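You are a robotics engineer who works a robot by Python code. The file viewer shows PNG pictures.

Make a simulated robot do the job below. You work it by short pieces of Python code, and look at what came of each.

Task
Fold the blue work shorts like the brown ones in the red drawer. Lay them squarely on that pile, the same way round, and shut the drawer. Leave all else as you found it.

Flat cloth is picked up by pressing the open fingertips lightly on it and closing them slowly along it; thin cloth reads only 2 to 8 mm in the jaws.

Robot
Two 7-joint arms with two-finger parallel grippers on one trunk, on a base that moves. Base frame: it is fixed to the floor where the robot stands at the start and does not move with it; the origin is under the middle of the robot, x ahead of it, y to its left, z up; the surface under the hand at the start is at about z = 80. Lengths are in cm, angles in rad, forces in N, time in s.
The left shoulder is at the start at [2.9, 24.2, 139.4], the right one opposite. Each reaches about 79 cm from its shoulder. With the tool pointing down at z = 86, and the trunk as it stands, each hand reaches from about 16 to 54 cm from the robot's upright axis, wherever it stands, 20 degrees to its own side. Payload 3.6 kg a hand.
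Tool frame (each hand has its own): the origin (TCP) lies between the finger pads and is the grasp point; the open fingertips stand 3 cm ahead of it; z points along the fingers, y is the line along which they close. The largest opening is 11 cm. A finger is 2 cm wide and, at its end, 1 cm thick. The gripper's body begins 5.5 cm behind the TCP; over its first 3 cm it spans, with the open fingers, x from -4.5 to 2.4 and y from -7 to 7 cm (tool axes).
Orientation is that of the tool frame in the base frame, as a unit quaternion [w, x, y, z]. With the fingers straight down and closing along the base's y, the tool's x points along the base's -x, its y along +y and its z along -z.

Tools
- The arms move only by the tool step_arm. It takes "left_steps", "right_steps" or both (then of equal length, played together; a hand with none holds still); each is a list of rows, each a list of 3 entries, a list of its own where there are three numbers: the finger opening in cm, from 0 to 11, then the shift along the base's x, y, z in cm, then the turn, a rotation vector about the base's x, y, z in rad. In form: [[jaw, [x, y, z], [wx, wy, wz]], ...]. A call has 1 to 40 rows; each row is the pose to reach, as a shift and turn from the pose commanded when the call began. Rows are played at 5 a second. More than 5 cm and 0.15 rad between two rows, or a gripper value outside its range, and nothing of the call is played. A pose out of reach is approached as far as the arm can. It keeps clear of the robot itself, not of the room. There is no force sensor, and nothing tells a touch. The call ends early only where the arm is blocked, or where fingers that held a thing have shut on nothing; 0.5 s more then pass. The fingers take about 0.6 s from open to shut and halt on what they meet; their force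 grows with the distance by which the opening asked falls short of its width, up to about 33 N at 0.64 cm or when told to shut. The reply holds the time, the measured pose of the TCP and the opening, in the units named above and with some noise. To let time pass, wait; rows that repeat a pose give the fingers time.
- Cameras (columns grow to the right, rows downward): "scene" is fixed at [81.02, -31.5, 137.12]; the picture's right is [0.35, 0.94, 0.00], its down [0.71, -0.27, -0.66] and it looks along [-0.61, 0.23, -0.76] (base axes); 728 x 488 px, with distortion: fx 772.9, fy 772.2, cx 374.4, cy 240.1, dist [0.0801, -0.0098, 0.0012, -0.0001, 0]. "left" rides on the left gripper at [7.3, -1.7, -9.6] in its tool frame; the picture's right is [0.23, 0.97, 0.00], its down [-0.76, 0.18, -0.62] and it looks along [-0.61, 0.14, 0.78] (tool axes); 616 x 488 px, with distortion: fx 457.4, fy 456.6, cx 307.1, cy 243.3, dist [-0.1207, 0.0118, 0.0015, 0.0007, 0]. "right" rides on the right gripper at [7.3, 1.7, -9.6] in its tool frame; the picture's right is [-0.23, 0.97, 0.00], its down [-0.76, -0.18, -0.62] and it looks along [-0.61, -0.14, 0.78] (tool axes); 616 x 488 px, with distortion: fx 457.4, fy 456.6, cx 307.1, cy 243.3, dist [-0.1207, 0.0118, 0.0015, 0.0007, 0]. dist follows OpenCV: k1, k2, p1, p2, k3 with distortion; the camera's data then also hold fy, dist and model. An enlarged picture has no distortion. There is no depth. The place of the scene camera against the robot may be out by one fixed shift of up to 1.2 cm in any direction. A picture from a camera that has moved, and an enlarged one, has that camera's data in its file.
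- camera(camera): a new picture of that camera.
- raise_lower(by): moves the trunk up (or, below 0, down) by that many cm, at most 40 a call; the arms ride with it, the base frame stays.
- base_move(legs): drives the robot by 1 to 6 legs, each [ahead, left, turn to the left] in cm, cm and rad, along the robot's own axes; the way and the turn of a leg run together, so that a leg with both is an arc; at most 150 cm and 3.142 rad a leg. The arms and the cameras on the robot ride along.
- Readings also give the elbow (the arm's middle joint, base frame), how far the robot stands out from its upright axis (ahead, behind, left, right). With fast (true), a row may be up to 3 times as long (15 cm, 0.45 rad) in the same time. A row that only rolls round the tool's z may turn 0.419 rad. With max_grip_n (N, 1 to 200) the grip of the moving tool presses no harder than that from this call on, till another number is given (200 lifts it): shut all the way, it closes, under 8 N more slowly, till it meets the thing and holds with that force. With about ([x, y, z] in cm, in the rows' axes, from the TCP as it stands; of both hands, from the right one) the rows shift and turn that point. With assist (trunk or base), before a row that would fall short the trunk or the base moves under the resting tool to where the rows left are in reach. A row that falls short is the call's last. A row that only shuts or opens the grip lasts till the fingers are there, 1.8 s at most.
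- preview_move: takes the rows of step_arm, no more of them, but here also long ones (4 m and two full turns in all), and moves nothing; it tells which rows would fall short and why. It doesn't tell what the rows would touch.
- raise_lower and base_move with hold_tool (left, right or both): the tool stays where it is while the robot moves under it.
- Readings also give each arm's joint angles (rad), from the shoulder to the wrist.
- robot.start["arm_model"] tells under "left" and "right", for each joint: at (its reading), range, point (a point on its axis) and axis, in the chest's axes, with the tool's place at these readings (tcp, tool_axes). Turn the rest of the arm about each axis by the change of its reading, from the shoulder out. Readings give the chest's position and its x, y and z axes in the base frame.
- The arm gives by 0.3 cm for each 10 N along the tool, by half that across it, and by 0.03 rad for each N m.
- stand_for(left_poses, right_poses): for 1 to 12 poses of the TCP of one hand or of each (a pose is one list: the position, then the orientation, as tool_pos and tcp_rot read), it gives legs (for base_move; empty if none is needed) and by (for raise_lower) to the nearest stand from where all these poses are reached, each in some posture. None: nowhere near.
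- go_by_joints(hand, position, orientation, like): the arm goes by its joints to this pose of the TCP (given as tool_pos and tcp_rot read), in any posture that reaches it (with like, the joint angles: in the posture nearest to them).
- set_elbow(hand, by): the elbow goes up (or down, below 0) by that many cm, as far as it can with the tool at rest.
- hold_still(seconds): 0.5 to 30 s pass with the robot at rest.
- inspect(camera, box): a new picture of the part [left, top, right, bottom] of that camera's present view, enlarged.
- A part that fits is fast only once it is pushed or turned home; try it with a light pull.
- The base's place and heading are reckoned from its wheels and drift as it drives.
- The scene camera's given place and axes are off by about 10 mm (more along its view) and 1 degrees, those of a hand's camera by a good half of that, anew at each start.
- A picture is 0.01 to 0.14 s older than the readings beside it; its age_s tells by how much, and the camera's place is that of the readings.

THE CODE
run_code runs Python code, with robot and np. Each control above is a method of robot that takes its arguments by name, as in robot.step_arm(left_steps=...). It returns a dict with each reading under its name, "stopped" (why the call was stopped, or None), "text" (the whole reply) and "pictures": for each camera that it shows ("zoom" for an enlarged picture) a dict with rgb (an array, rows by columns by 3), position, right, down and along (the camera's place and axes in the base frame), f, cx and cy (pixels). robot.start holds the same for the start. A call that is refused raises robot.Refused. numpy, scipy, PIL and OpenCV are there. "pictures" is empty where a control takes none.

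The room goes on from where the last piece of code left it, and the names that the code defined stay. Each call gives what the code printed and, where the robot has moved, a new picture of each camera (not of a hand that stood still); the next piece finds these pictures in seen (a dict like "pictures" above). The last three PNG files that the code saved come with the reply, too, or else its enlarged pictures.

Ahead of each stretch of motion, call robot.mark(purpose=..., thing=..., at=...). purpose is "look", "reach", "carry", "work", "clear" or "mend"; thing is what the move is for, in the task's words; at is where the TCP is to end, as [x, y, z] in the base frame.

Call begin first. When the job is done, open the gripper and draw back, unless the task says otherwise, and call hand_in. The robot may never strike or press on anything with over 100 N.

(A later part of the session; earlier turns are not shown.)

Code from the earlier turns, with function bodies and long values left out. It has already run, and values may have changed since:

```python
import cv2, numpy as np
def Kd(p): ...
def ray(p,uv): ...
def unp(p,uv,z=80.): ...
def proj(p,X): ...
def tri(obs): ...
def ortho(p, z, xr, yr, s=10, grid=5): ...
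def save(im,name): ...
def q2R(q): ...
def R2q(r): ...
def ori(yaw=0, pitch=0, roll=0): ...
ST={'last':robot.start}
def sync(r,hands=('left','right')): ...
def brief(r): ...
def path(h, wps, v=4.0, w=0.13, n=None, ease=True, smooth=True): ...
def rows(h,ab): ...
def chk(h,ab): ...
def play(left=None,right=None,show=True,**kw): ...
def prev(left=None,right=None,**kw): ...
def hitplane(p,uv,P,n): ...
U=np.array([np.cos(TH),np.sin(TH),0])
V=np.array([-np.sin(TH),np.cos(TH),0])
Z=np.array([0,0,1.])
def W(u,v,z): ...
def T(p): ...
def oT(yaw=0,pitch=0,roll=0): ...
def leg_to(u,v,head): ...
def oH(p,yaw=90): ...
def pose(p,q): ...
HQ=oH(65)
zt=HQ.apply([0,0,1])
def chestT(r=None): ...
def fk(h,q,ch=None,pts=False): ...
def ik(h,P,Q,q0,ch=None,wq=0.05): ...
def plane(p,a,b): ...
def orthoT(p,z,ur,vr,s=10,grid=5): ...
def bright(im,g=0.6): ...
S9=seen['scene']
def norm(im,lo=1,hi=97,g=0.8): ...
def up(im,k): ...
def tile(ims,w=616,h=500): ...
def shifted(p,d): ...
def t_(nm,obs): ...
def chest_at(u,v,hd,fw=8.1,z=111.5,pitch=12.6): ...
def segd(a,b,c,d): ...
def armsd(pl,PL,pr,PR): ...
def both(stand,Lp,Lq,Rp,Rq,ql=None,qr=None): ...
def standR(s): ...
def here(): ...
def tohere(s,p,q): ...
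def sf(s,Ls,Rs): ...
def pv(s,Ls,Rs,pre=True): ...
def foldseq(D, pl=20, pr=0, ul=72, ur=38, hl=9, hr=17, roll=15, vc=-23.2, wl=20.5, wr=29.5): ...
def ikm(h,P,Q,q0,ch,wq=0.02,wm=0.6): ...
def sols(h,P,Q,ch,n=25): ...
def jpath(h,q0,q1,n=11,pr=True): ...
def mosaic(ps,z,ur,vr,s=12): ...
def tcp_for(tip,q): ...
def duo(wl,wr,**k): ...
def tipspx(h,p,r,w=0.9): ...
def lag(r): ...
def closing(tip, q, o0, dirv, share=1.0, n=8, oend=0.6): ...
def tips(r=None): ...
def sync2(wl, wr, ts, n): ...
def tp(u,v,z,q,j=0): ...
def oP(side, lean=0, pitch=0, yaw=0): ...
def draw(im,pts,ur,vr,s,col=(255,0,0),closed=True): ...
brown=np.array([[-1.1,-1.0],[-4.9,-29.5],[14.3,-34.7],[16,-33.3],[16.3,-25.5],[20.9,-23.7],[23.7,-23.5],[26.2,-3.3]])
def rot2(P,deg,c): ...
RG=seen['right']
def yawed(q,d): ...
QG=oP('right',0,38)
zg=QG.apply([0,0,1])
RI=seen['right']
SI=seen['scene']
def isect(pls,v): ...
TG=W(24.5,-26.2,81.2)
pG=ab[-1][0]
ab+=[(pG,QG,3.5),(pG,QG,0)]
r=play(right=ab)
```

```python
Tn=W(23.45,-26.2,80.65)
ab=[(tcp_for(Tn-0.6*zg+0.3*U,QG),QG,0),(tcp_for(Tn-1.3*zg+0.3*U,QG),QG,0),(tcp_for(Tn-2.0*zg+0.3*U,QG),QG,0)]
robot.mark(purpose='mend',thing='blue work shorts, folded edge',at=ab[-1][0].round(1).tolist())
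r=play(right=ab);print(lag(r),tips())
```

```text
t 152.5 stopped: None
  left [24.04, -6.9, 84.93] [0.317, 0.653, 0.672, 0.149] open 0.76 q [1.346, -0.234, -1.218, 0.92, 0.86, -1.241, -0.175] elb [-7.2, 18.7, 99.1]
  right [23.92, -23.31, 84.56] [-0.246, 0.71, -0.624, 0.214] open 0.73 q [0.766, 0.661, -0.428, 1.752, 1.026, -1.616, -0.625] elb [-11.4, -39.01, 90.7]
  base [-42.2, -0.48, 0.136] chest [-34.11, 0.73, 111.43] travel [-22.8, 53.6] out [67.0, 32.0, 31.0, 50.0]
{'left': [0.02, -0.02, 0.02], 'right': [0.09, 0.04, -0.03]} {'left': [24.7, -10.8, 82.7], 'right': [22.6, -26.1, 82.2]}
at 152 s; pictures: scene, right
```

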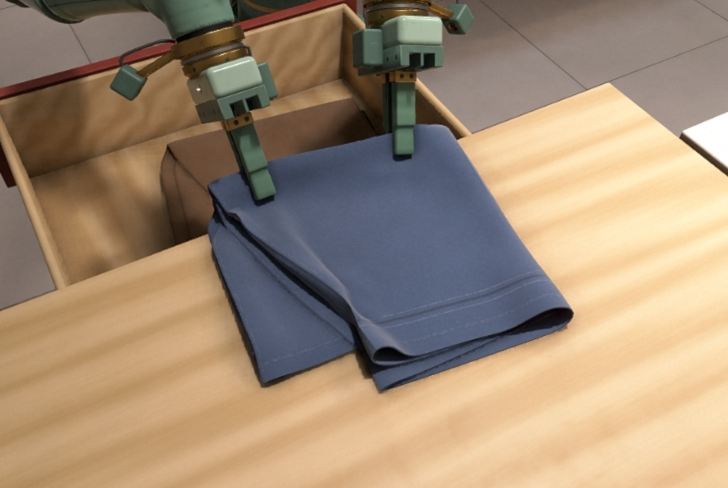

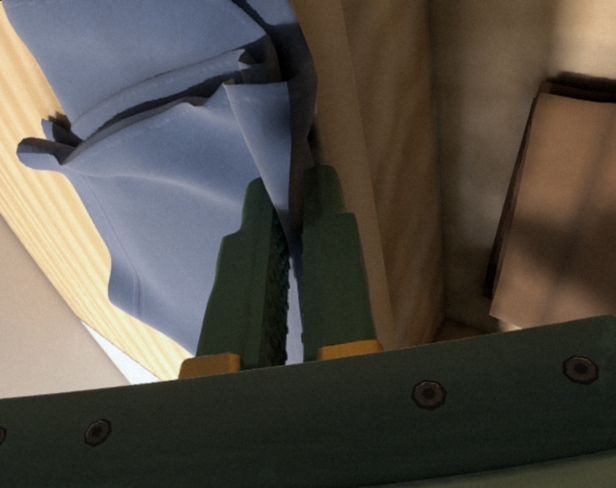

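```python
RJ=seen['right'];SJ=seen['scene'];LJ=robot.camera(camera='left')['pictures']['left'];rJ=r
for h,uv in(('right',(263,197)),('left',(403,154))):
    P=np.array(r[h+'_tool_pos']);Q=q2R(r[h+'_tcp_rot']);y=Q.apply([0,1,0]);y=y*np.sign(y@U)
    X=P+3*Q.apply([0,0,1])+1.2*y
    print(h,T(X).round(1),'scene sees',T(unp(SJ,[uv],X[2])).round(1))
print('brown by right cam',T(unp(RJ,[(540,95),(491,315),(614,102),(543,80)],64.6)).round(1))
print('blue by scene',T(unp(SJ,[(262,386),(381,391),(355,350)],80.3)).round(1),T(unp(SJ,[(573,315),(549,273)],81.5)).round(1),T(unp(SJ,[(208,186),(447,127)],84)).round(1))
im=np.hstack([orthoT(SJ,81,(-15,55),(-45,8),s=12),bright(orthoT(SJ,64.7,(-15,55),(-45,8),s=12),0.8)]);save(im,'m.png');save(LJ['rgb'],'lj.png')
```

```text
right [ 23.6 -26.1  82.9] scene sees [[ 24.9 -26.4  82.9]]
left [ 25.7 -10.8  83.4] scene sees [[ 26.4 -11.6  83.4]]
brown by right cam [[ 20.2 -21.6  64.6]
 [ 22.9  -1.2  64.6]
 [ 16.3 -21.6  64.6]
 [ 20.1 -22.5  64.6]]
blue by scene [[ 42.7 -34.2  80.3]
 [ 47.8 -25.7  80.3]
 [ 43.2 -25.8  80.3]] [[49.6 -7.6 81.5]
 [44.8 -6.7 81.5]] [[ 22.1 -30.8  84. ]
 [ 25.5  -5.9  84. ]]
at 152 s; pictures: m.png, lj.png
```

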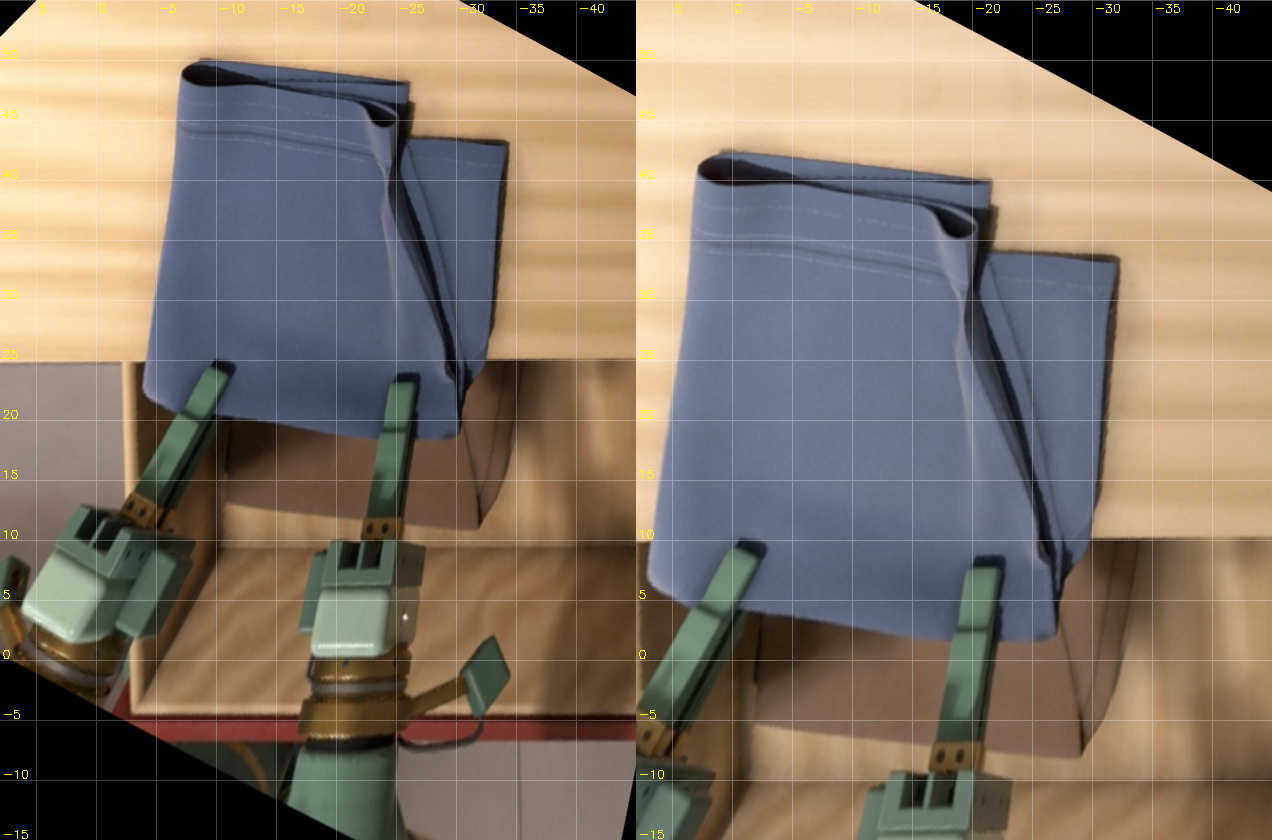

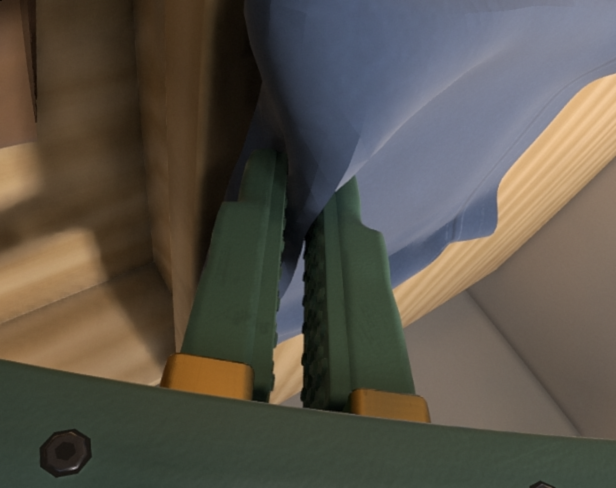

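```python
def slide_pose(u,z,p):
    f=(22.6-u)/27.7
    lean=17-12*min(1,f/0.45)
    return tp(u+2.1,-10.8+2.7*f,z+0.5*max(0,1-3*f),oP('left',lean,p)),tp(u,-26.1+2.7*f,z,oP('right',0,p))
prof=[(17,80,38),(11.5,75,36),(7,71,32),(2.5,69,25),(-2.4,68.1,13),(-5.1,67.7,5)]
def boxpts(c,hs): return np.array([[c[0]+a*hs[0],c[1]+b*hs[1],c[2]+d*hs[2]] for a in(-1,0,1) for b in(-1,0,1) for d in np.linspace(-1,1,5)])
def handpts(h,P,Q):
    pts=np.vstack([boxpts((-1.05,0,-9),(3.45,6.3,3.5)),boxpts((8.2,-1.7 if h=='left' else 1.7,-10.7),(2,1.9,2)),boxpts((0,0,-20),(4.7,4.7,7))])
    return T(P+Q.apply(pts))
def dbox(p,lo,hi): return np.linalg.norm(np.maximum(0,np.maximum(np.array(lo)-p,p-np.array(hi))),axis=1).min()
obst={'leftwall':((-14,1.2,60),(40,2.8,75.4)),'frontin':((-14.2,-49,60),(-12.8,3,75.4)),'front':((-16.1,-50.5,60),(-14,4.5,76.7)),'table':((22.9,-75,76.5),(96,19,80))}
for pr in prof:
    L_,R_=slide_pose(*pr)
    print(pr,{h:{k:round(float(dbox(handpts(h,*a[:2]),*o)),1) for k,o in obst.items()} for h,a in(('left',L_),('right',R_))})
r=prev(left=[slide_pose(*p)[0] for p in prof],right=[slide_pose(*p)[1] for p in prof])
```

```text
(17, 80, 38) {'left': {'leftwall': 10.0, 'frontin': 21.8, 'front': 22.0, 'table': 10.7}, 'right': {'leftwall': 23.5, 'frontin': 20.0, 'front': 20.2, 'table': 12.2}}
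(11.5, 75, 36) {'left': {'leftwall': 6.0, 'frontin': 14.8, 'front': 15.1, 'table': 10.5}, 'right': {'leftwall': 21.9, 'frontin': 13.2, 'front': 13.4, 'table': 12.6}}
(7, 71, 32) {'left': {'leftwall': 2.8, 'frontin': 9.9, 'front': 10.3, 'table': 12.9}, 'right': {'leftwall': 21.3, 'frontin': 8.2, 'front': 8.5, 'table': 15.1}}
(2.5, 69, 25) {'left': {'leftwall': 1.8, 'frontin': 6.8, 'front': 7.3, 'table': 16.1}, 'right': {'leftwall': 20.8, 'frontin': 4.9, 'front': 5.4, 'table': 18.3}}
(-2.4, 68.1, 13) {'left': {'leftwall': 2.4, 'frontin': 4.2, 'front': 5.1, 'table': 18.9}, 'right': {'leftwall': 20.4, 'frontin': 2.3, 'front': 3.2, 'table': 21.1}}
(-5.1, 67.7, 5) {'left': {'leftwall': 2.7, 'frontin': 2.8, 'front': 3.9, 'table': 20.3}, 'right': {'leftwall': 20.1, 'frontin': 0.7, 'front': 1.9, 'table': 22.5}}
L (6, np.float64(7.46), 0.209)
R (6, np.float64(7.35), 0.209)
every row is in reach
at 152 s; pictures: scene
```

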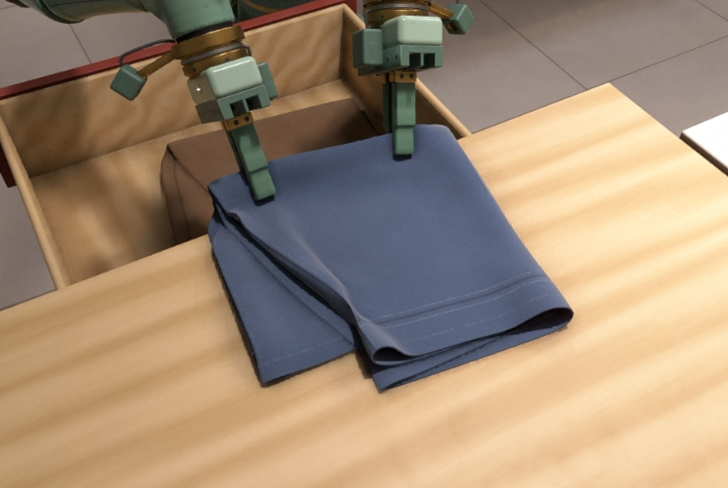

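```python
pp=prof[:5];pts=np.array([(22.6,82.2)]+[p[:2] for p in pp]);cs=np.cumsum(np.linalg.norm(np.diff(pts,axis=0),axis=1));ts=cs/cs[-1]
abL,abR=sync2([slide_pose(*p)[0] for p in pp],[slide_pose(*p)[1] for p in pp],ts,21)
robot.mark(purpose='carry',thing='blue work shorts onto the pile',at=slide_pose(*prof[-1])[1][0].round(1).tolist())
r=play(left=abL,right=abR);print(lag(r),tips(),T(r['right_elbow']).round(1))
```

```text
t 157.2 stopped: None
  left [0.03, -8.2, 71.12] [0.108, 0.661, 0.74, 0.056] open 0.76 q [0.873, -0.168, -1.304, 1.414, 1.019, -1.944, 0.386] elb [-15.6, 19.52, 87.39]
  right [0.01, -23.86, 71.26] [-0.086, 0.747, -0.655, 0.079] open 0.76 q [0.176, 0.852, -0.447, 2.196, 1.122, -1.798, -0.269] elb [-24.5, -45.19, 89.39]
  base [-42.21, -0.48, 0.136] chest [-34.16, 0.72, 111.42] travel [-22.8, 53.6] out [45.0, 32.0, 30.0, 54.0]
{'left': [-0.04, -0.04, 0.11], 'right': [0.05, -0.0, 0.24]} {'left': [-0.3, -8.4, 68.2], 'right': [-2.3, -23.7, 68.3]} [-30.  -41.7  89.4]
at 157 s; pictures: scene, right, left
```

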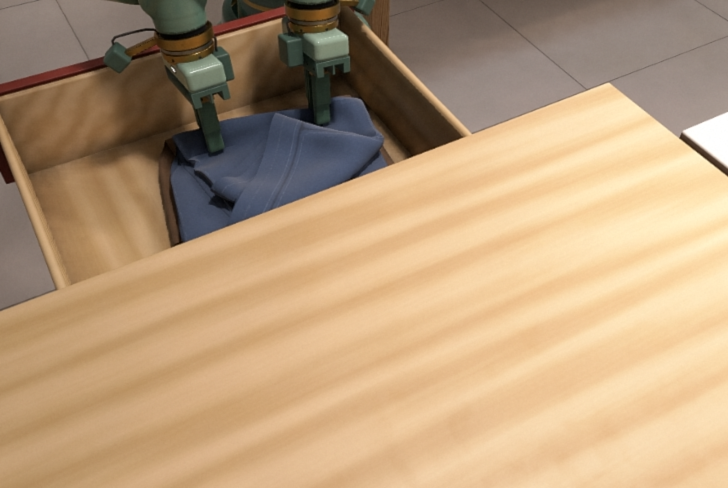

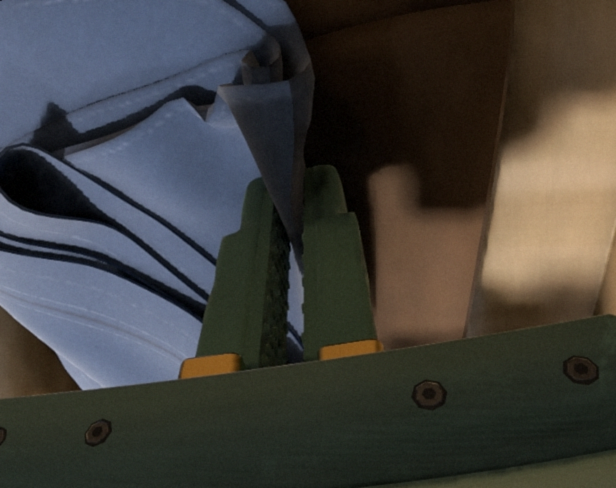

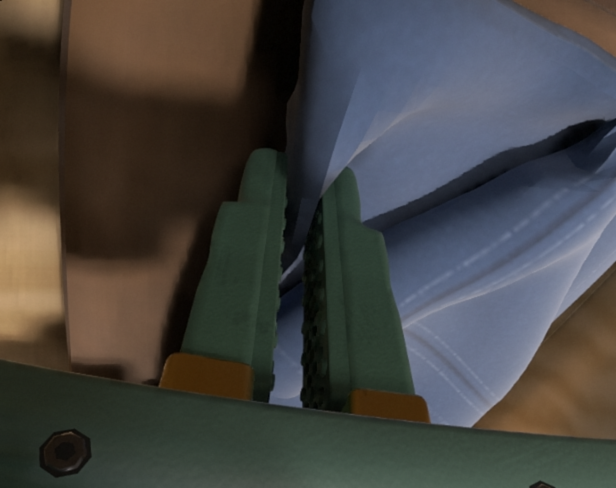

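```python
RK=seen['right'];LK=seen['left'];SK=seen['scene']
print('brown near edge R',T(unp(RK,[(513,15),(497,165),(468,335)],64.7)).round(1))
print('brown near edge L',T(unp(LK,[(66,5),(62,180),(70,355)],64.7)).round(1))
def crop(p,b,k=4): return up(p['rgb'][b[1]:b[3],b[0]:b[2]],k)
save(np.hstack([crop(SJ,(0,60,120,220)),crop(SK,(0,60,120,220))]),'c.png')
z=robot.inspect(camera='scene',box=[130,40,430,250])['pictures']['zoom'];save(up(bright(z['rgb'],0.7),1.5),'zs.png')
print(T(unp(SJ,[(2,89)],76.5)).round(1),T(unp(SK,[(2,85)],76.5)).round(1))
```

```text
brown near edge R [[ -8.9 -26.9  64.7]
 [ -8.4 -21.6  64.7]
 [ -7.3 -11.7  64.7]]
brown near edge L [[ -7.7  -5.   64.7]
 [ -8.5 -11.5  64.7]
 [ -9.8 -23.8  64.7]]
[[-13.  -45.5  76.5]] [[-13.8 -45.3  76.5]]
at 160 s; pictures: c.png, zs.png
```

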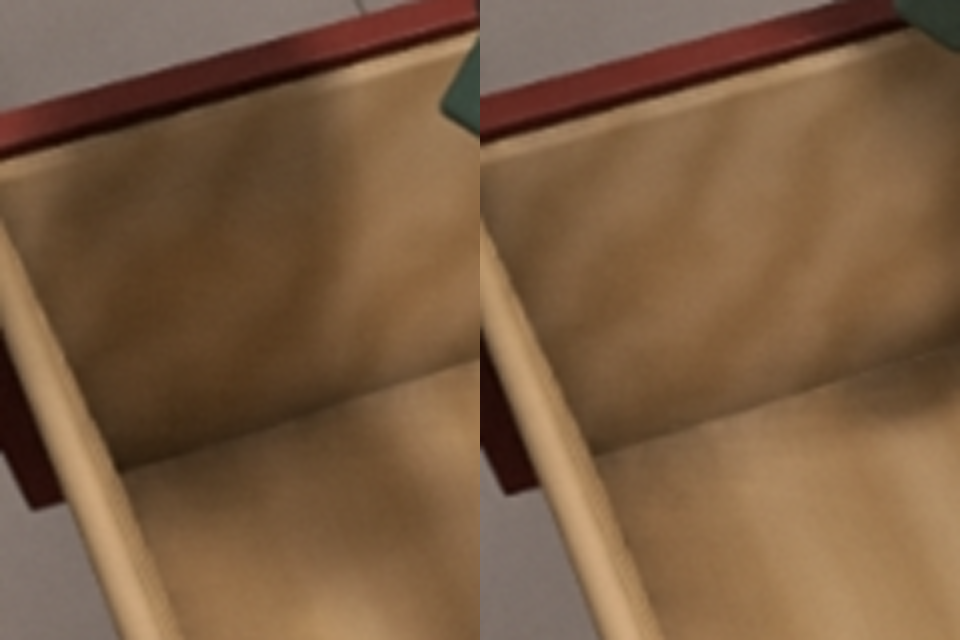

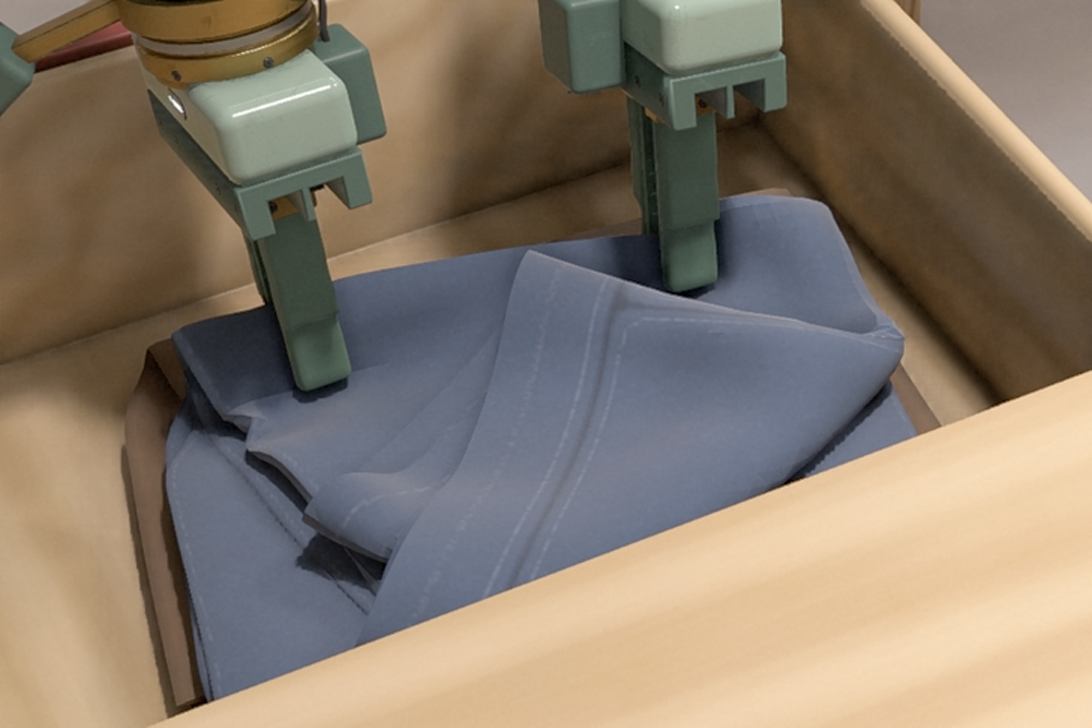

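```python
zs=z;k=1.5
r=ST['last'];P=np.array(r['right_tool_pos']);Q=q2R(r['right_tcp_rot']);ys=np.sign(Q.apply([0,1,0])@U)
X=P+Q.apply([0,1.3*ys,3]);seenX=unp(zs,[(322/k,388/k)],X[2])[0];off=seenX-X;print('offset scene-hand',T(off).round(1))
im=up(bright(zs['rgb'],0.7),k).copy()
for y in(-7,-6,-5,5,6,7):
    uv=proj(zs,[P+Q.apply([2.0,y*ys,-5.5])+off])[0]*k;cv2.circle(im,tuple(int(a) for a in uv),3,(255,0,0),-1);print(y,T(P+Q.apply([2,y*ys,-5.5])).round(1))
save(im,'zs.png')
print('wall top inner',T(unp(zs,[(100/k,66/k)],75.3)-off).round(1),'floor junction',T(unp(zs,[(5/k,360/k),(380/k,243/k)],62.5)-off).round(1))
print('brown corners',T(unp(zs,[(150/k,347/k),(783/k,189/k)],64.7)-off).round(1))
```

```text
offset scene-hand [ 2.1 -1.   0. ]
-7 [-11.1 -25.7  75. ]
-6 [-10.1 -25.7  75.2]
-5 [ -9.2 -25.7  75.5]
5 [  0.6 -25.6  77.8]
6 [  1.5 -25.6  78. ]
7 [  2.5 -25.6  78.2]
wall top inner [[-14.7 -26.4  75.3]] floor junction [[-15.6 -33.1  62.5]
 [-15.3 -16.7  62.5]]
brown corners [[-10.9 -27.9  64.7]
 [ -7.9  -1.   64.7]]
at 160 s; pictures: zs.png
```

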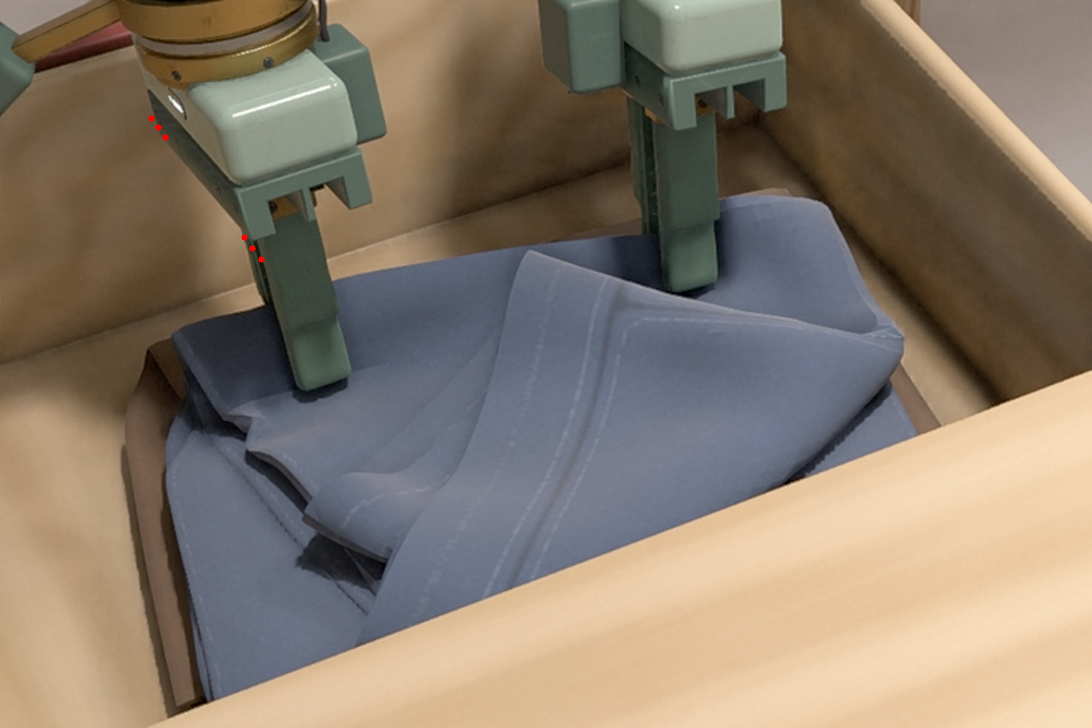

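```python
def sp(u,z,p,dv=0):
    f=(22.6-u)/27.7
    return tp(u+2.0,-10.8+2.7*f+dv,z,oP('left',5,p)),tp(u,-26.1+2.7*f+dv,z,oP('right',0,p))
def runprof(pp,n,dv=0,doit=True):
    t0=tips()['right'];pts=np.array([(t0[0],t0[2])]+[p[:2] for p in pp]);cs=np.cumsum(np.linalg.norm(np.diff(pts,axis=0),axis=1));ts=cs/cs[-1]
    abL,abR=sync2([sp(*p,dv)[0] for p in pp],[sp(*p,dv)[1] for p in pp],ts,n)
    r=prev(left=abL,right=abR)
    if 'every row' in r['text'] and doit:
        r=play(left=abL,right=abR,show=False);print(r['t'],r['stopped'],r['left_opening'],r['right_opening'],lag(r),tips(),T(r['right_elbow']).round(1),T(r['left_elbow']).round(1))
    return r
robot.mark(purpose='mend',thing='blue work shorts, hang them straight',at=sp(16,91.5,20)[1][0].round(1).tolist())
r=runprof([(0,76,14),(7,86,17),(16,91.5,20)],17)
```

```text
L (17, np.float64(2.0), 0.01)
R (17, np.float64(2.0), 0.01)
every row is in reach
165.2 None 0.7 0.73 {'left': [0.09, 0.01, -0.06], 'right': [0.04, 0.0, -0.08]} {'left': [18.1, -10.1, 91.4], 'right': [16.0, -25.5, 91.4]} [-12.2 -39.6  97.7] [ -4.3  15.7 105.3]
at 166 s; pictures: scene, right, left
```

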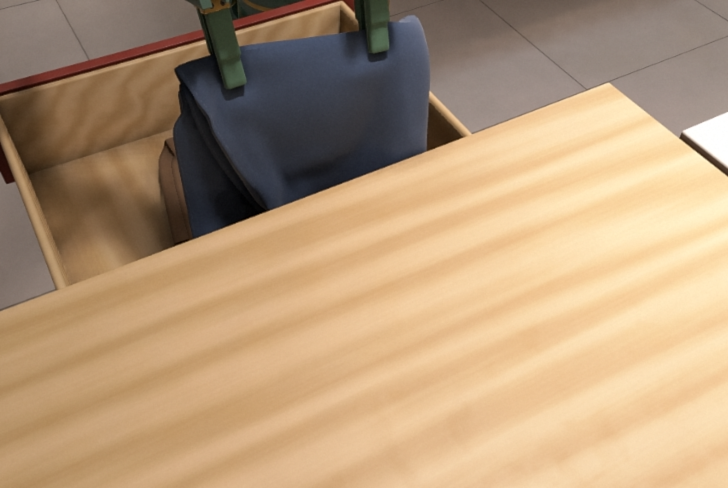

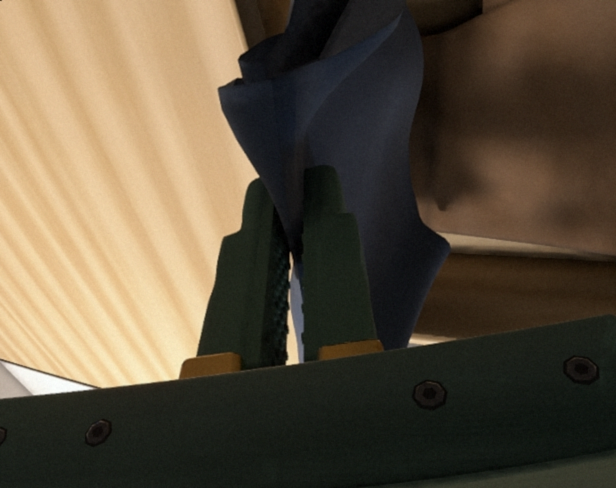

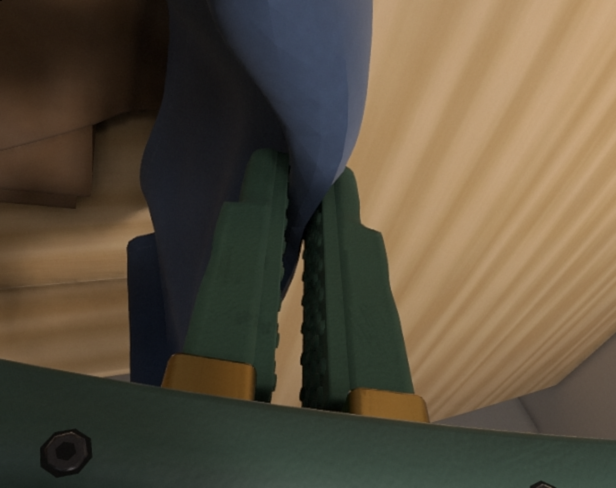

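```python
robot.mark(purpose='mend',thing='blue work shorts onto the pile',at=sp(-5.3,67.8,5)[1][0].round(1).tolist())
r=runprof([(20.5,90.6,35)],6)
r=runprof([(19.5,87.5,42),(16.8,84.2,45),(12.5,81,43),(7.5,77,36),(2.5,72.7,26),(-2.4,69.2,14)],26)
```

```text
L (6, np.float64(0.83), 0.054)
R (6, np.float64(0.83), 0.054)
every row is in reach
167.7 None 0.68 0.73 {'left': [0.05, 0.02, -0.05], 'right': [-0.05, 0.07, -0.02]} {'left': [22.6, -10.6, 90.6], 'right': [20.4, -25.8, 90.6]} [-13.7 -37.3  92.9] [ -4.3  16.3 104.3]
L (26, np.float64(1.37), 0.048)
R (26, np.float64(1.37), 0.048)
every row is in reach
173.8 None 0.62 0.7 {'left': [0.05, -0.01, 0.03], 'right': [-0.03, 0.09, 0.02]} {'left': [-0.4, -8.4, 69.2], 'right': [-2.4, -23.6, 69.2]} [-31.3 -40.3  87.9] [-11.   22.   88.9]
at 174 s; pictures: scene, right, left
```

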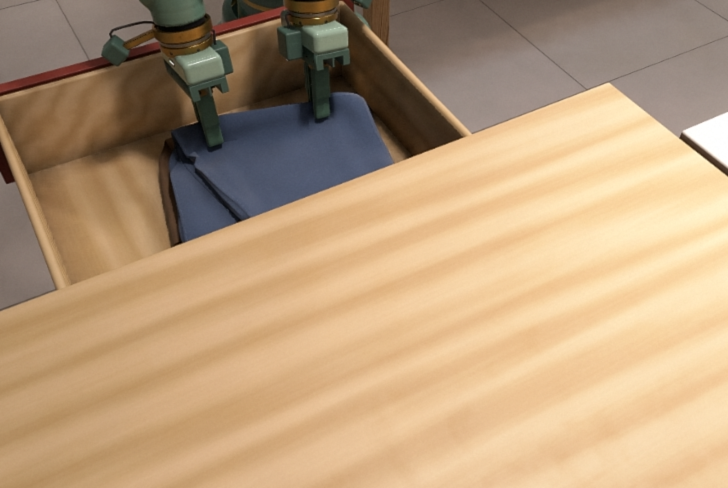

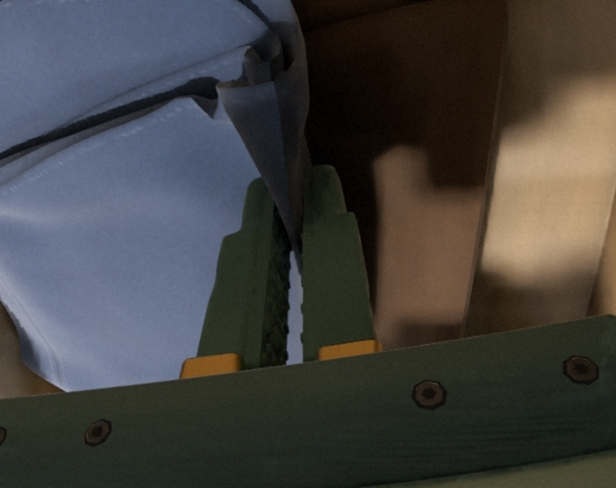

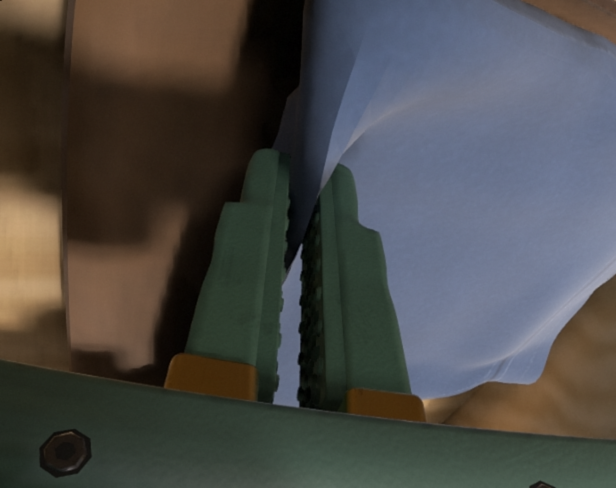

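```python
RL=seen['right'];LL=seen['left'];SL=seen['scene']
for zz in(65.5,66.5):
    print(zz,'R far edge',T(unp(RL,[(2,303),(22,340),(22,368),(65,391)],zz)).round(1).tolist())
    print(zz,'L far edge',T(unp(LL,[(615,275),(552,345),(538,382),(490,382)],zz)).round(1).tolist(),'left edge',T(unp(LL,[(503,1),(614,45)],zz)).round(1).tolist())
print('brown near R',T(unp(RL,[(508,15),(490,180),(466,330)],64.7)).round(1).tolist(),'L',T(unp(LL,[(70,5),(63,180),(70,355)],64.7)).round(1).tolist())
print('brown left edge L',T(unp(LL,[(572,1),(615,16)],64.2)).round(1).tolist())
z=robot.inspect(camera='scene',box=[130,40,430,250])['pictures']['zoom'];save(up(bright(z['rgb'],0.7),1.5),'zs.png')
save(np.hstack([bright(orthoT(p,65.5,(-16,30),(-40,4),s=13),0.7) for p in(RL,LL,SL)]),'m.png')
```

```text
65.5 R far edge [[26.1, -12.7, 65.5], [27.9, -8.0, 65.5], [32.1, -3.4, 65.5], [28.7, -0.3, 65.5]]
65.5 L far edge [[26.6, -17.9, 65.5], [27.5, -27.2, 65.5], [31.3, -34.5, 65.5], [24.2, -32.9, 65.5]] left edge [[6.5, -2.6, 65.5], [12.7, -3.0, 65.5]]
66.5 R far edge [[24.0, -13.9, 66.5], [25.6, -9.5, 66.5], [29.6, -5.2, 66.5], [26.4, -2.3, 66.5]]
66.5 L far edge [[24.5, -16.7, 66.5], [25.3, -25.3, 66.5], [28.9, -32.2, 66.5], [22.2, -30.6, 66.5]] left edge [[5.7, -2.4, 66.5], [11.5, -2.8, 66.5]]
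brown near R [[-8.9, -26.6, 64.7], [-8.3, -20.3, 64.7], [-7.2, -10.9, 64.7]] L [[-7.8, -5.3, 64.7], [-8.6, -12.2, 64.7], [-10.0, -25.2, 64.7]]
brown left edge L [[10.6, -2.1, 64.2], [13.3, -2.1, 64.2]]
at 174 s; pictures: zs.png, m.png
```

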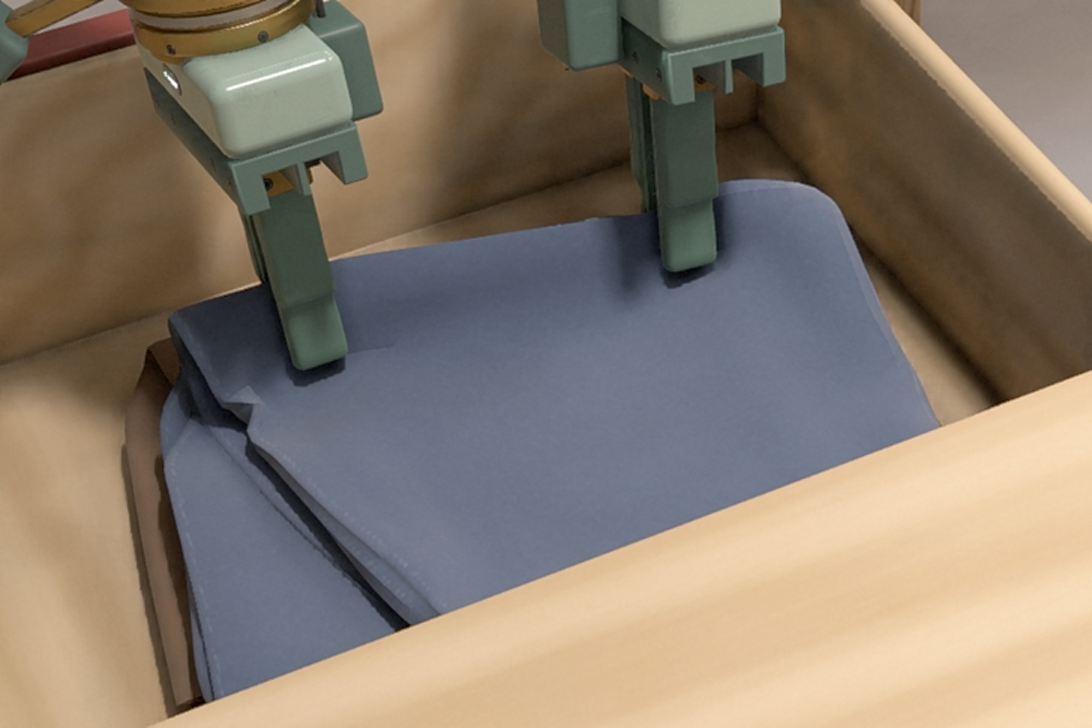

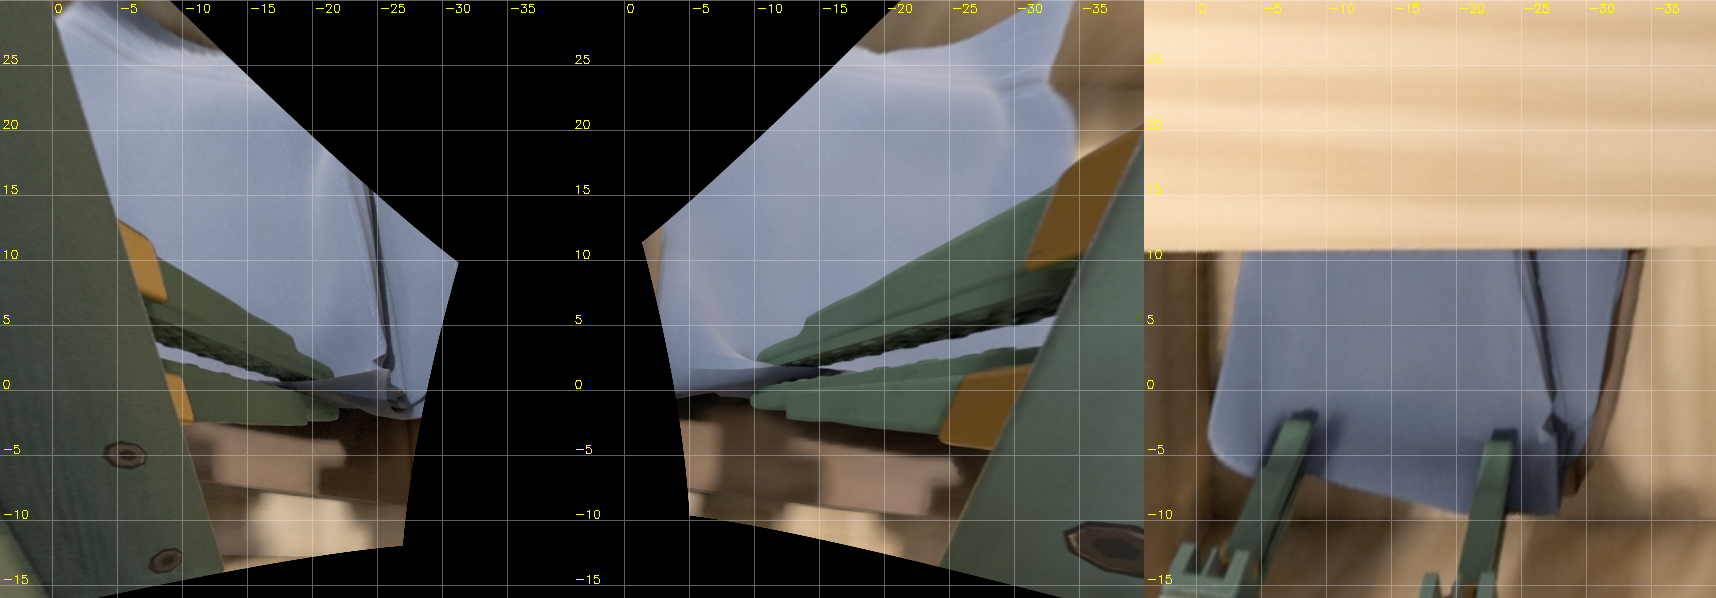

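```python
robot.mark(purpose='carry',thing='blue work shorts onto the pile',at=sp(-5.6,67.8,6,-0.4)[1][0].round(1).tolist())
r=runprof([(-5.6,67.8,6)],6,dv=-0.4)
if not r['stopped'] and abs(lag(ST['last'])['right'][0])<0.3:
    def withj(a,j): return (a[0],a[1],j)
    seq=[(-5.6,67.8,6,2.6),(-5.7,68.0,5,4.8),(-5.7,69.3,4,5.0),(-5.6,71.5,3,5.0),(-5.4,74.5,2,5.0),(-5.0,77.5,2,5.0),(-4.5,80,2,5.0)]
    abL=[withj(sp(u,z,p,-0.4)[0],j) for u,z,p,j in seq];abR=[withj(sp(u,z,p,-0.4)[1],j) for u,z,p,j in seq]
    r=prev(left=abL,right=abR)
    if 'every row' in r['text']:
        robot.mark(purpose='clear',thing='blue work shorts',at=abR[-1][0].round(1).tolist())
        r=play(left=abL,right=abR);print(tips(),T(r['right_elbow']).round(1))
```

```text
L (6, np.float64(0.63), 0.029)
R (6, np.float64(0.63), 0.029)
every row is in reach
175.6 None 0.7 0.76 {'left': [0.05, 0.03, 0.25], 'right': [0.15, 0.1, 0.48]} {'left': [-3.5, -8.4, 68.0], 'right': [-5.4, -23.6, 68.3]} [-31.5 -40.6  88.3] [-11.9  21.8  88.2]
L (7, np.float64(3.03), 0.017)
R (7, np.float64(3.03), 0.017)
every row is in reach
t 183.5 stopped: None
  left [-1.5, -8.52, 83.02] [0.045, 0.661, 0.749, -0.015] open 4.97 q [1.141, -0.188, -1.248, 1.56, 1.705, -2.332, 0.78] elb [-10.0, 19.72, 93.6]
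  right [-1.54, -24.21, 82.95] [-0.013, 0.751, -0.661, 0.012] open 5.05 q [0.518, 1.009, -0.463, 2.36, 1.941, -2.339, 0.225] elb [-18.1, -47.42, 94.92]
  base [-42.21, -0.48, 0.136] chest [-34.15, 0.7, 111.45] travel [-22.8, 53.6] out [44.0, 32.0, 30.0, 58.0]
{'left': [-2.5, -8.5, 80.0], 'right': [-4.5, -23.8, 80.0]} [-24.  -44.7  94.9]
at 184 s; pictures: scene, right, left
```

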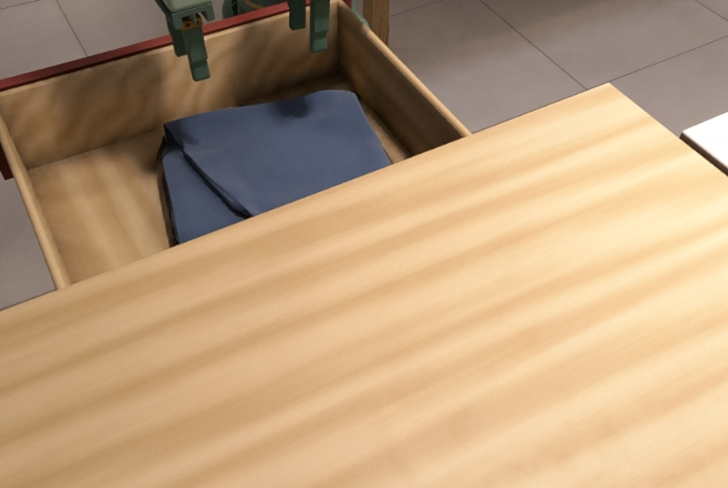

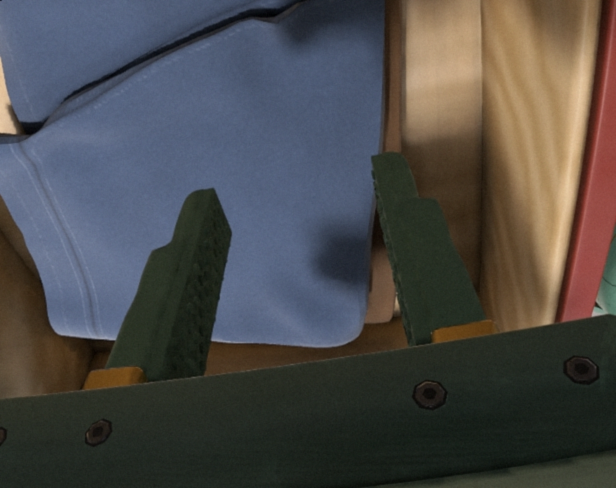

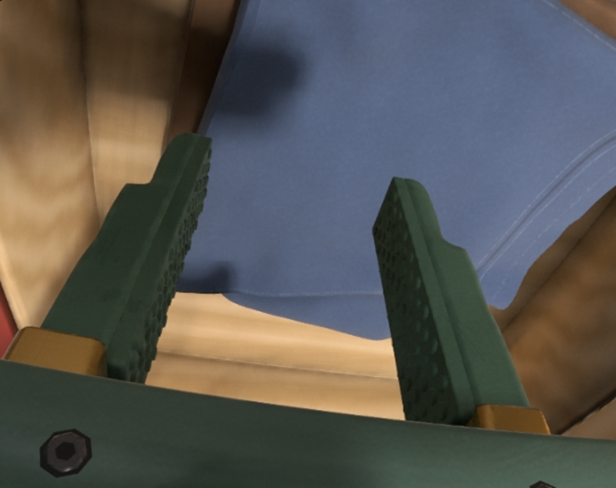

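```python
RM=seen['right'];LM=seen['left'];SM=seen['scene']
t_('blue waist left',[(RM,(50,330)),(LM,(614,42))]) if False else None
t_('blue near right top',[(SM,(165,124)),(LM,(180,292))]) if False else None
t_('blue hem corner',[(LM,(384,339)),(RM,(8,5))]) if False else None
t_('waist kink right',[(LM,(478,272)),(RM,(24,140))])
print('brown near',T(unp(RM,[(404,10),(401,150),(392,320)],64.7)).round(1).tolist(),T(unp(LM,[(188,5),(172,130)],64.7)).round(1).tolist())
for zz in(66,67,68):
    print(zz,'near R',T(unp(RM,[(385,10),(380,140),(365,310)],zz)).round(1).tolist(),'near L',T(unp(LM,[(242,5),(200,125)],zz)).round(1).tolist())
    print('   far R',T(unp(RM,[(2,195),(40,280),(50,330)],zz)).round(1).tolist(),'far L',T(unp(LM,[(614,188),(530,272),(505,308)],zz)).round(1).tolist(),'hem R',T(unp(RM,[(2,50),(18,122)],zz)).round(1).tolist(),'hem L',T(unp(LM,[(384,339)],zz)).round(1).tolist())
    print('   left R',T(unp(RM,[(60,335),(200,341),(345,345)],zz)).round(1).tolist(),'left L',T(unp(LM,[(560,2),(614,42)],zz)).round(1).tolist())
print('drawer shift',T(unp(SK,[(28,173)],62.5)).round(1),T(unp(SM,[(28,169)],62.5)).round(1))
ims=[]
for p in(RM,LM,SM):
    im=bright(orthoT(p,66.8,(-16,30),(-40,4),s=13),0.8);draw(im,brown+[-5.6,0],(-16,30),(-40,4),13);ims.append(im)
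save(np.hstack(ims),'m.png')
z=robot.inspect(camera='scene',box=[130,40,430,250])['pictures']['zoom'];save(up(bright(z['rgb'],0.7),1.5),'zs.png')
```

```text
waist kink right [ 15.3 -23.4  67.1] [0.3, 0.3]
brown near [[-9.8, -24.9, 64.7], [-8.6, -16.0, 64.7], [-6.1, 0.9, 64.7]] [[-8.9, -8.7, 64.7], [-9.4, -17.1, 64.7]]
66 near R [[-8.7, -25.4, 66.0], [-7.3, -17.7, 66.0], [-4.0, -2.4, 66.0]] near L [[-5.9, -7.8, 66.0], [-7.5, -15.6, 66.0]]
   far R [[20.5, -19.6, 66.0], [22.7, -11.1, 66.0], [25.8, -5.0, 66.0]] far L [[22.9, -13.9, 66.0], [21.4, -23.8, 66.0], [21.8, -28.8, 66.0]] hem R [[13.9, -28.9, 66.0], [15.6, -24.4, 66.0]] hem L [[12.0, -35.8, 66.0]]
   left R [[25.2, -4.1, 66.0], [11.6, -1.0, 66.0], [-1.5, 1.9, 66.0]] left L [[11.1, -3.3, 66.0], [15.6, -4.4, 66.0]]
67 near R [[-8.6, -25.6, 67.0], [-7.3, -18.2, 67.0], [-4.1, -3.4, 67.0]] near L [[-5.8, -7.5, 67.0], [-7.3, -15.0, 67.0]]
   far R [[19.5, -20.0, 67.0], [21.6, -11.9, 67.0], [24.6, -5.9, 67.0]] far L [[21.8, -13.4, 67.0], [20.4, -22.8, 67.0], [20.8, -27.7, 67.0]] hem R [[13.1, -29.0, 67.0], [14.7, -24.7, 67.0]] hem L [[11.4, -34.4, 67.0]]
   left R [[24.0, -5.1, 67.0], [10.9, -2.2, 67.0], [-1.7, 0.7, 67.0]] left L [[10.5, -3.2, 67.0], [14.8, -4.2, 67.0]]
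68 near R [[-8.5, -25.8, 68.0], [-7.3, -18.7, 68.0], [-4.2, -4.5, 68.0]] near L [[-5.8, -7.2, 68.0], [-7.2, -14.4, 68.0]]
   far R [[18.4, -20.5, 68.0], [20.5, -12.6, 68.0], [23.4, -6.9, 68.0]] far L [[20.7, -12.9, 68.0], [19.4, -21.9, 68.0], [19.8, -26.6, 68.0]] hem R [[12.3, -29.1, 68.0], [13.9, -24.9, 68.0]] hem L [[10.7, -33.0, 68.0]]
   left R [[22.8, -6.2, 68.0], [10.2, -3.3, 68.0], [-1.9, -0.6, 68.0]] left L [[9.9, -3.1, 68.0], [14.1, -4.0, 68.0]]
drawer shift [[-13.5 -47.   62.5]] [[-14.3 -46.8  62.5]]
at 184 s; pictures: m.png, zs.png
```

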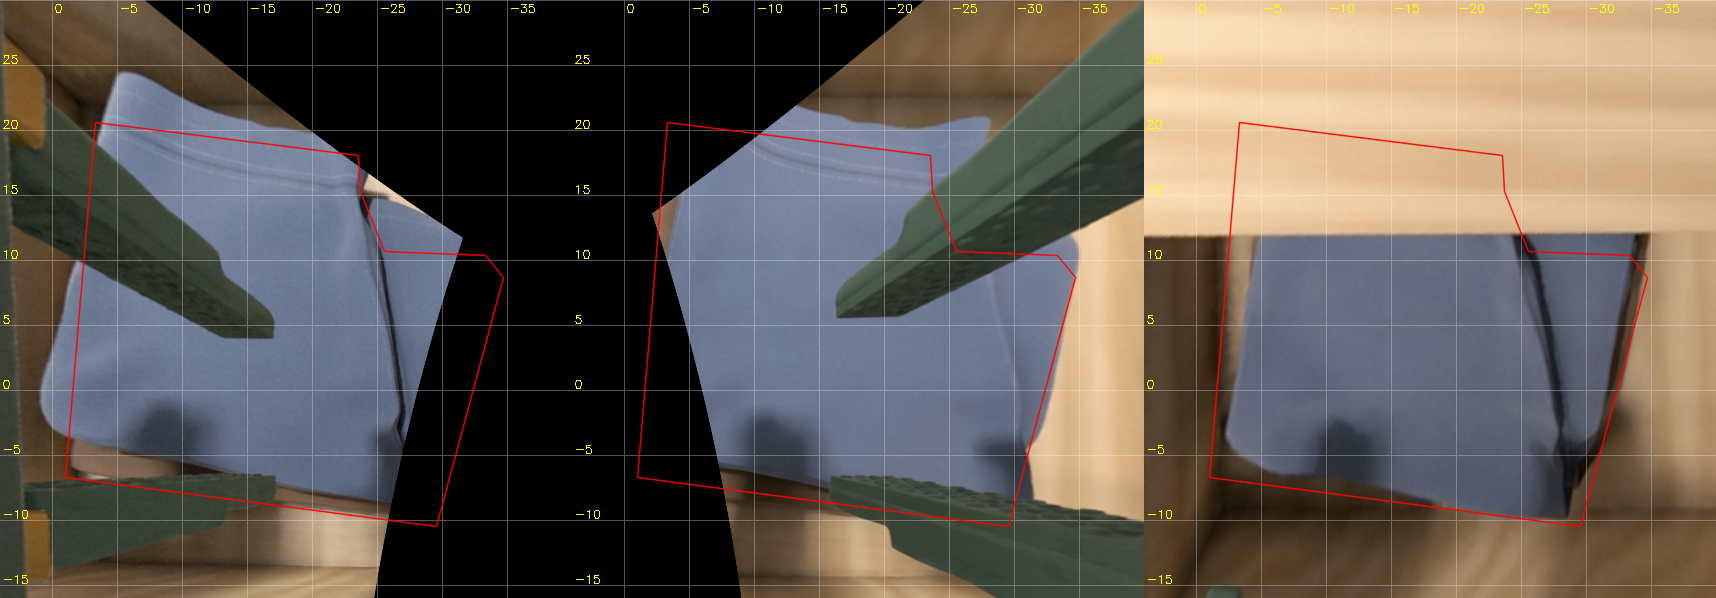

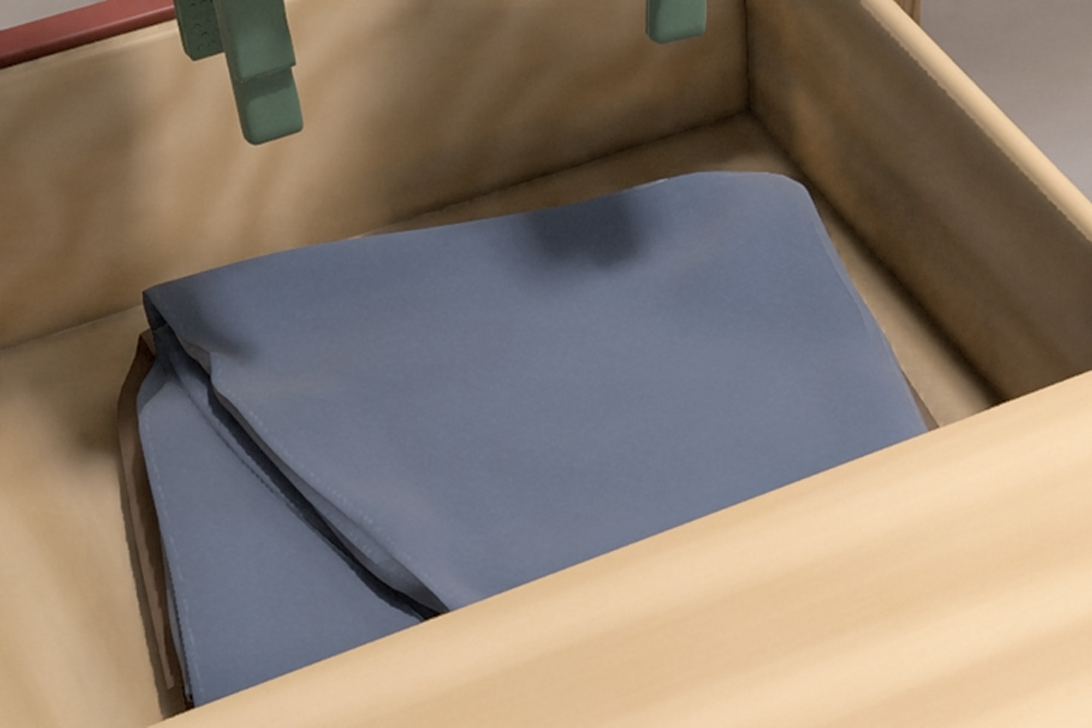

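```python
GOp=W(-22.6,-22.8,70.2)
wr=[(W(1.5,-24.5,85.5),oH(22),5.),(W(5,-25.5,86.3),oH(50),5.),(W(3,-26,86.3),oH(73),5.),(W(-4,-26,86),oH(89),4.6),(W(-16,-26,85.8),oH(93),4.5),(W(-24.5,-25.5,85),oH(91),4.5),(W(-27,-24,78.5),oH(78),4.5),(GOp-5*zt,HQ,4.5)]
abR=path('right',wr,v=4.0,w=0.14)
abL=path('left',[(W(-2,-3,88),oT(-75,5),8.),(W(-2,14,94),oT(-30,5),11.)],n=14)
abL=abL+[abL[-1]]*(len(abR)-len(abL))
r=prev(left=abL,right=abR)
print(prev(right=abR[1::2]+[abR[-1],(GOp,HQ,4.2)]+[(W(u,-22.8,70.2),HQ,0) for u in(-15,-5,5,12,19.4)])['text'][:0])
```

```text
L (23, np.float64(2.32), 0.08)
R (23, np.float64(3.81), 0.122)
every row is in reach
R (18, np.float64(10.0), 0.245)
every row is in reach
at 184 s; pictures: scene
```

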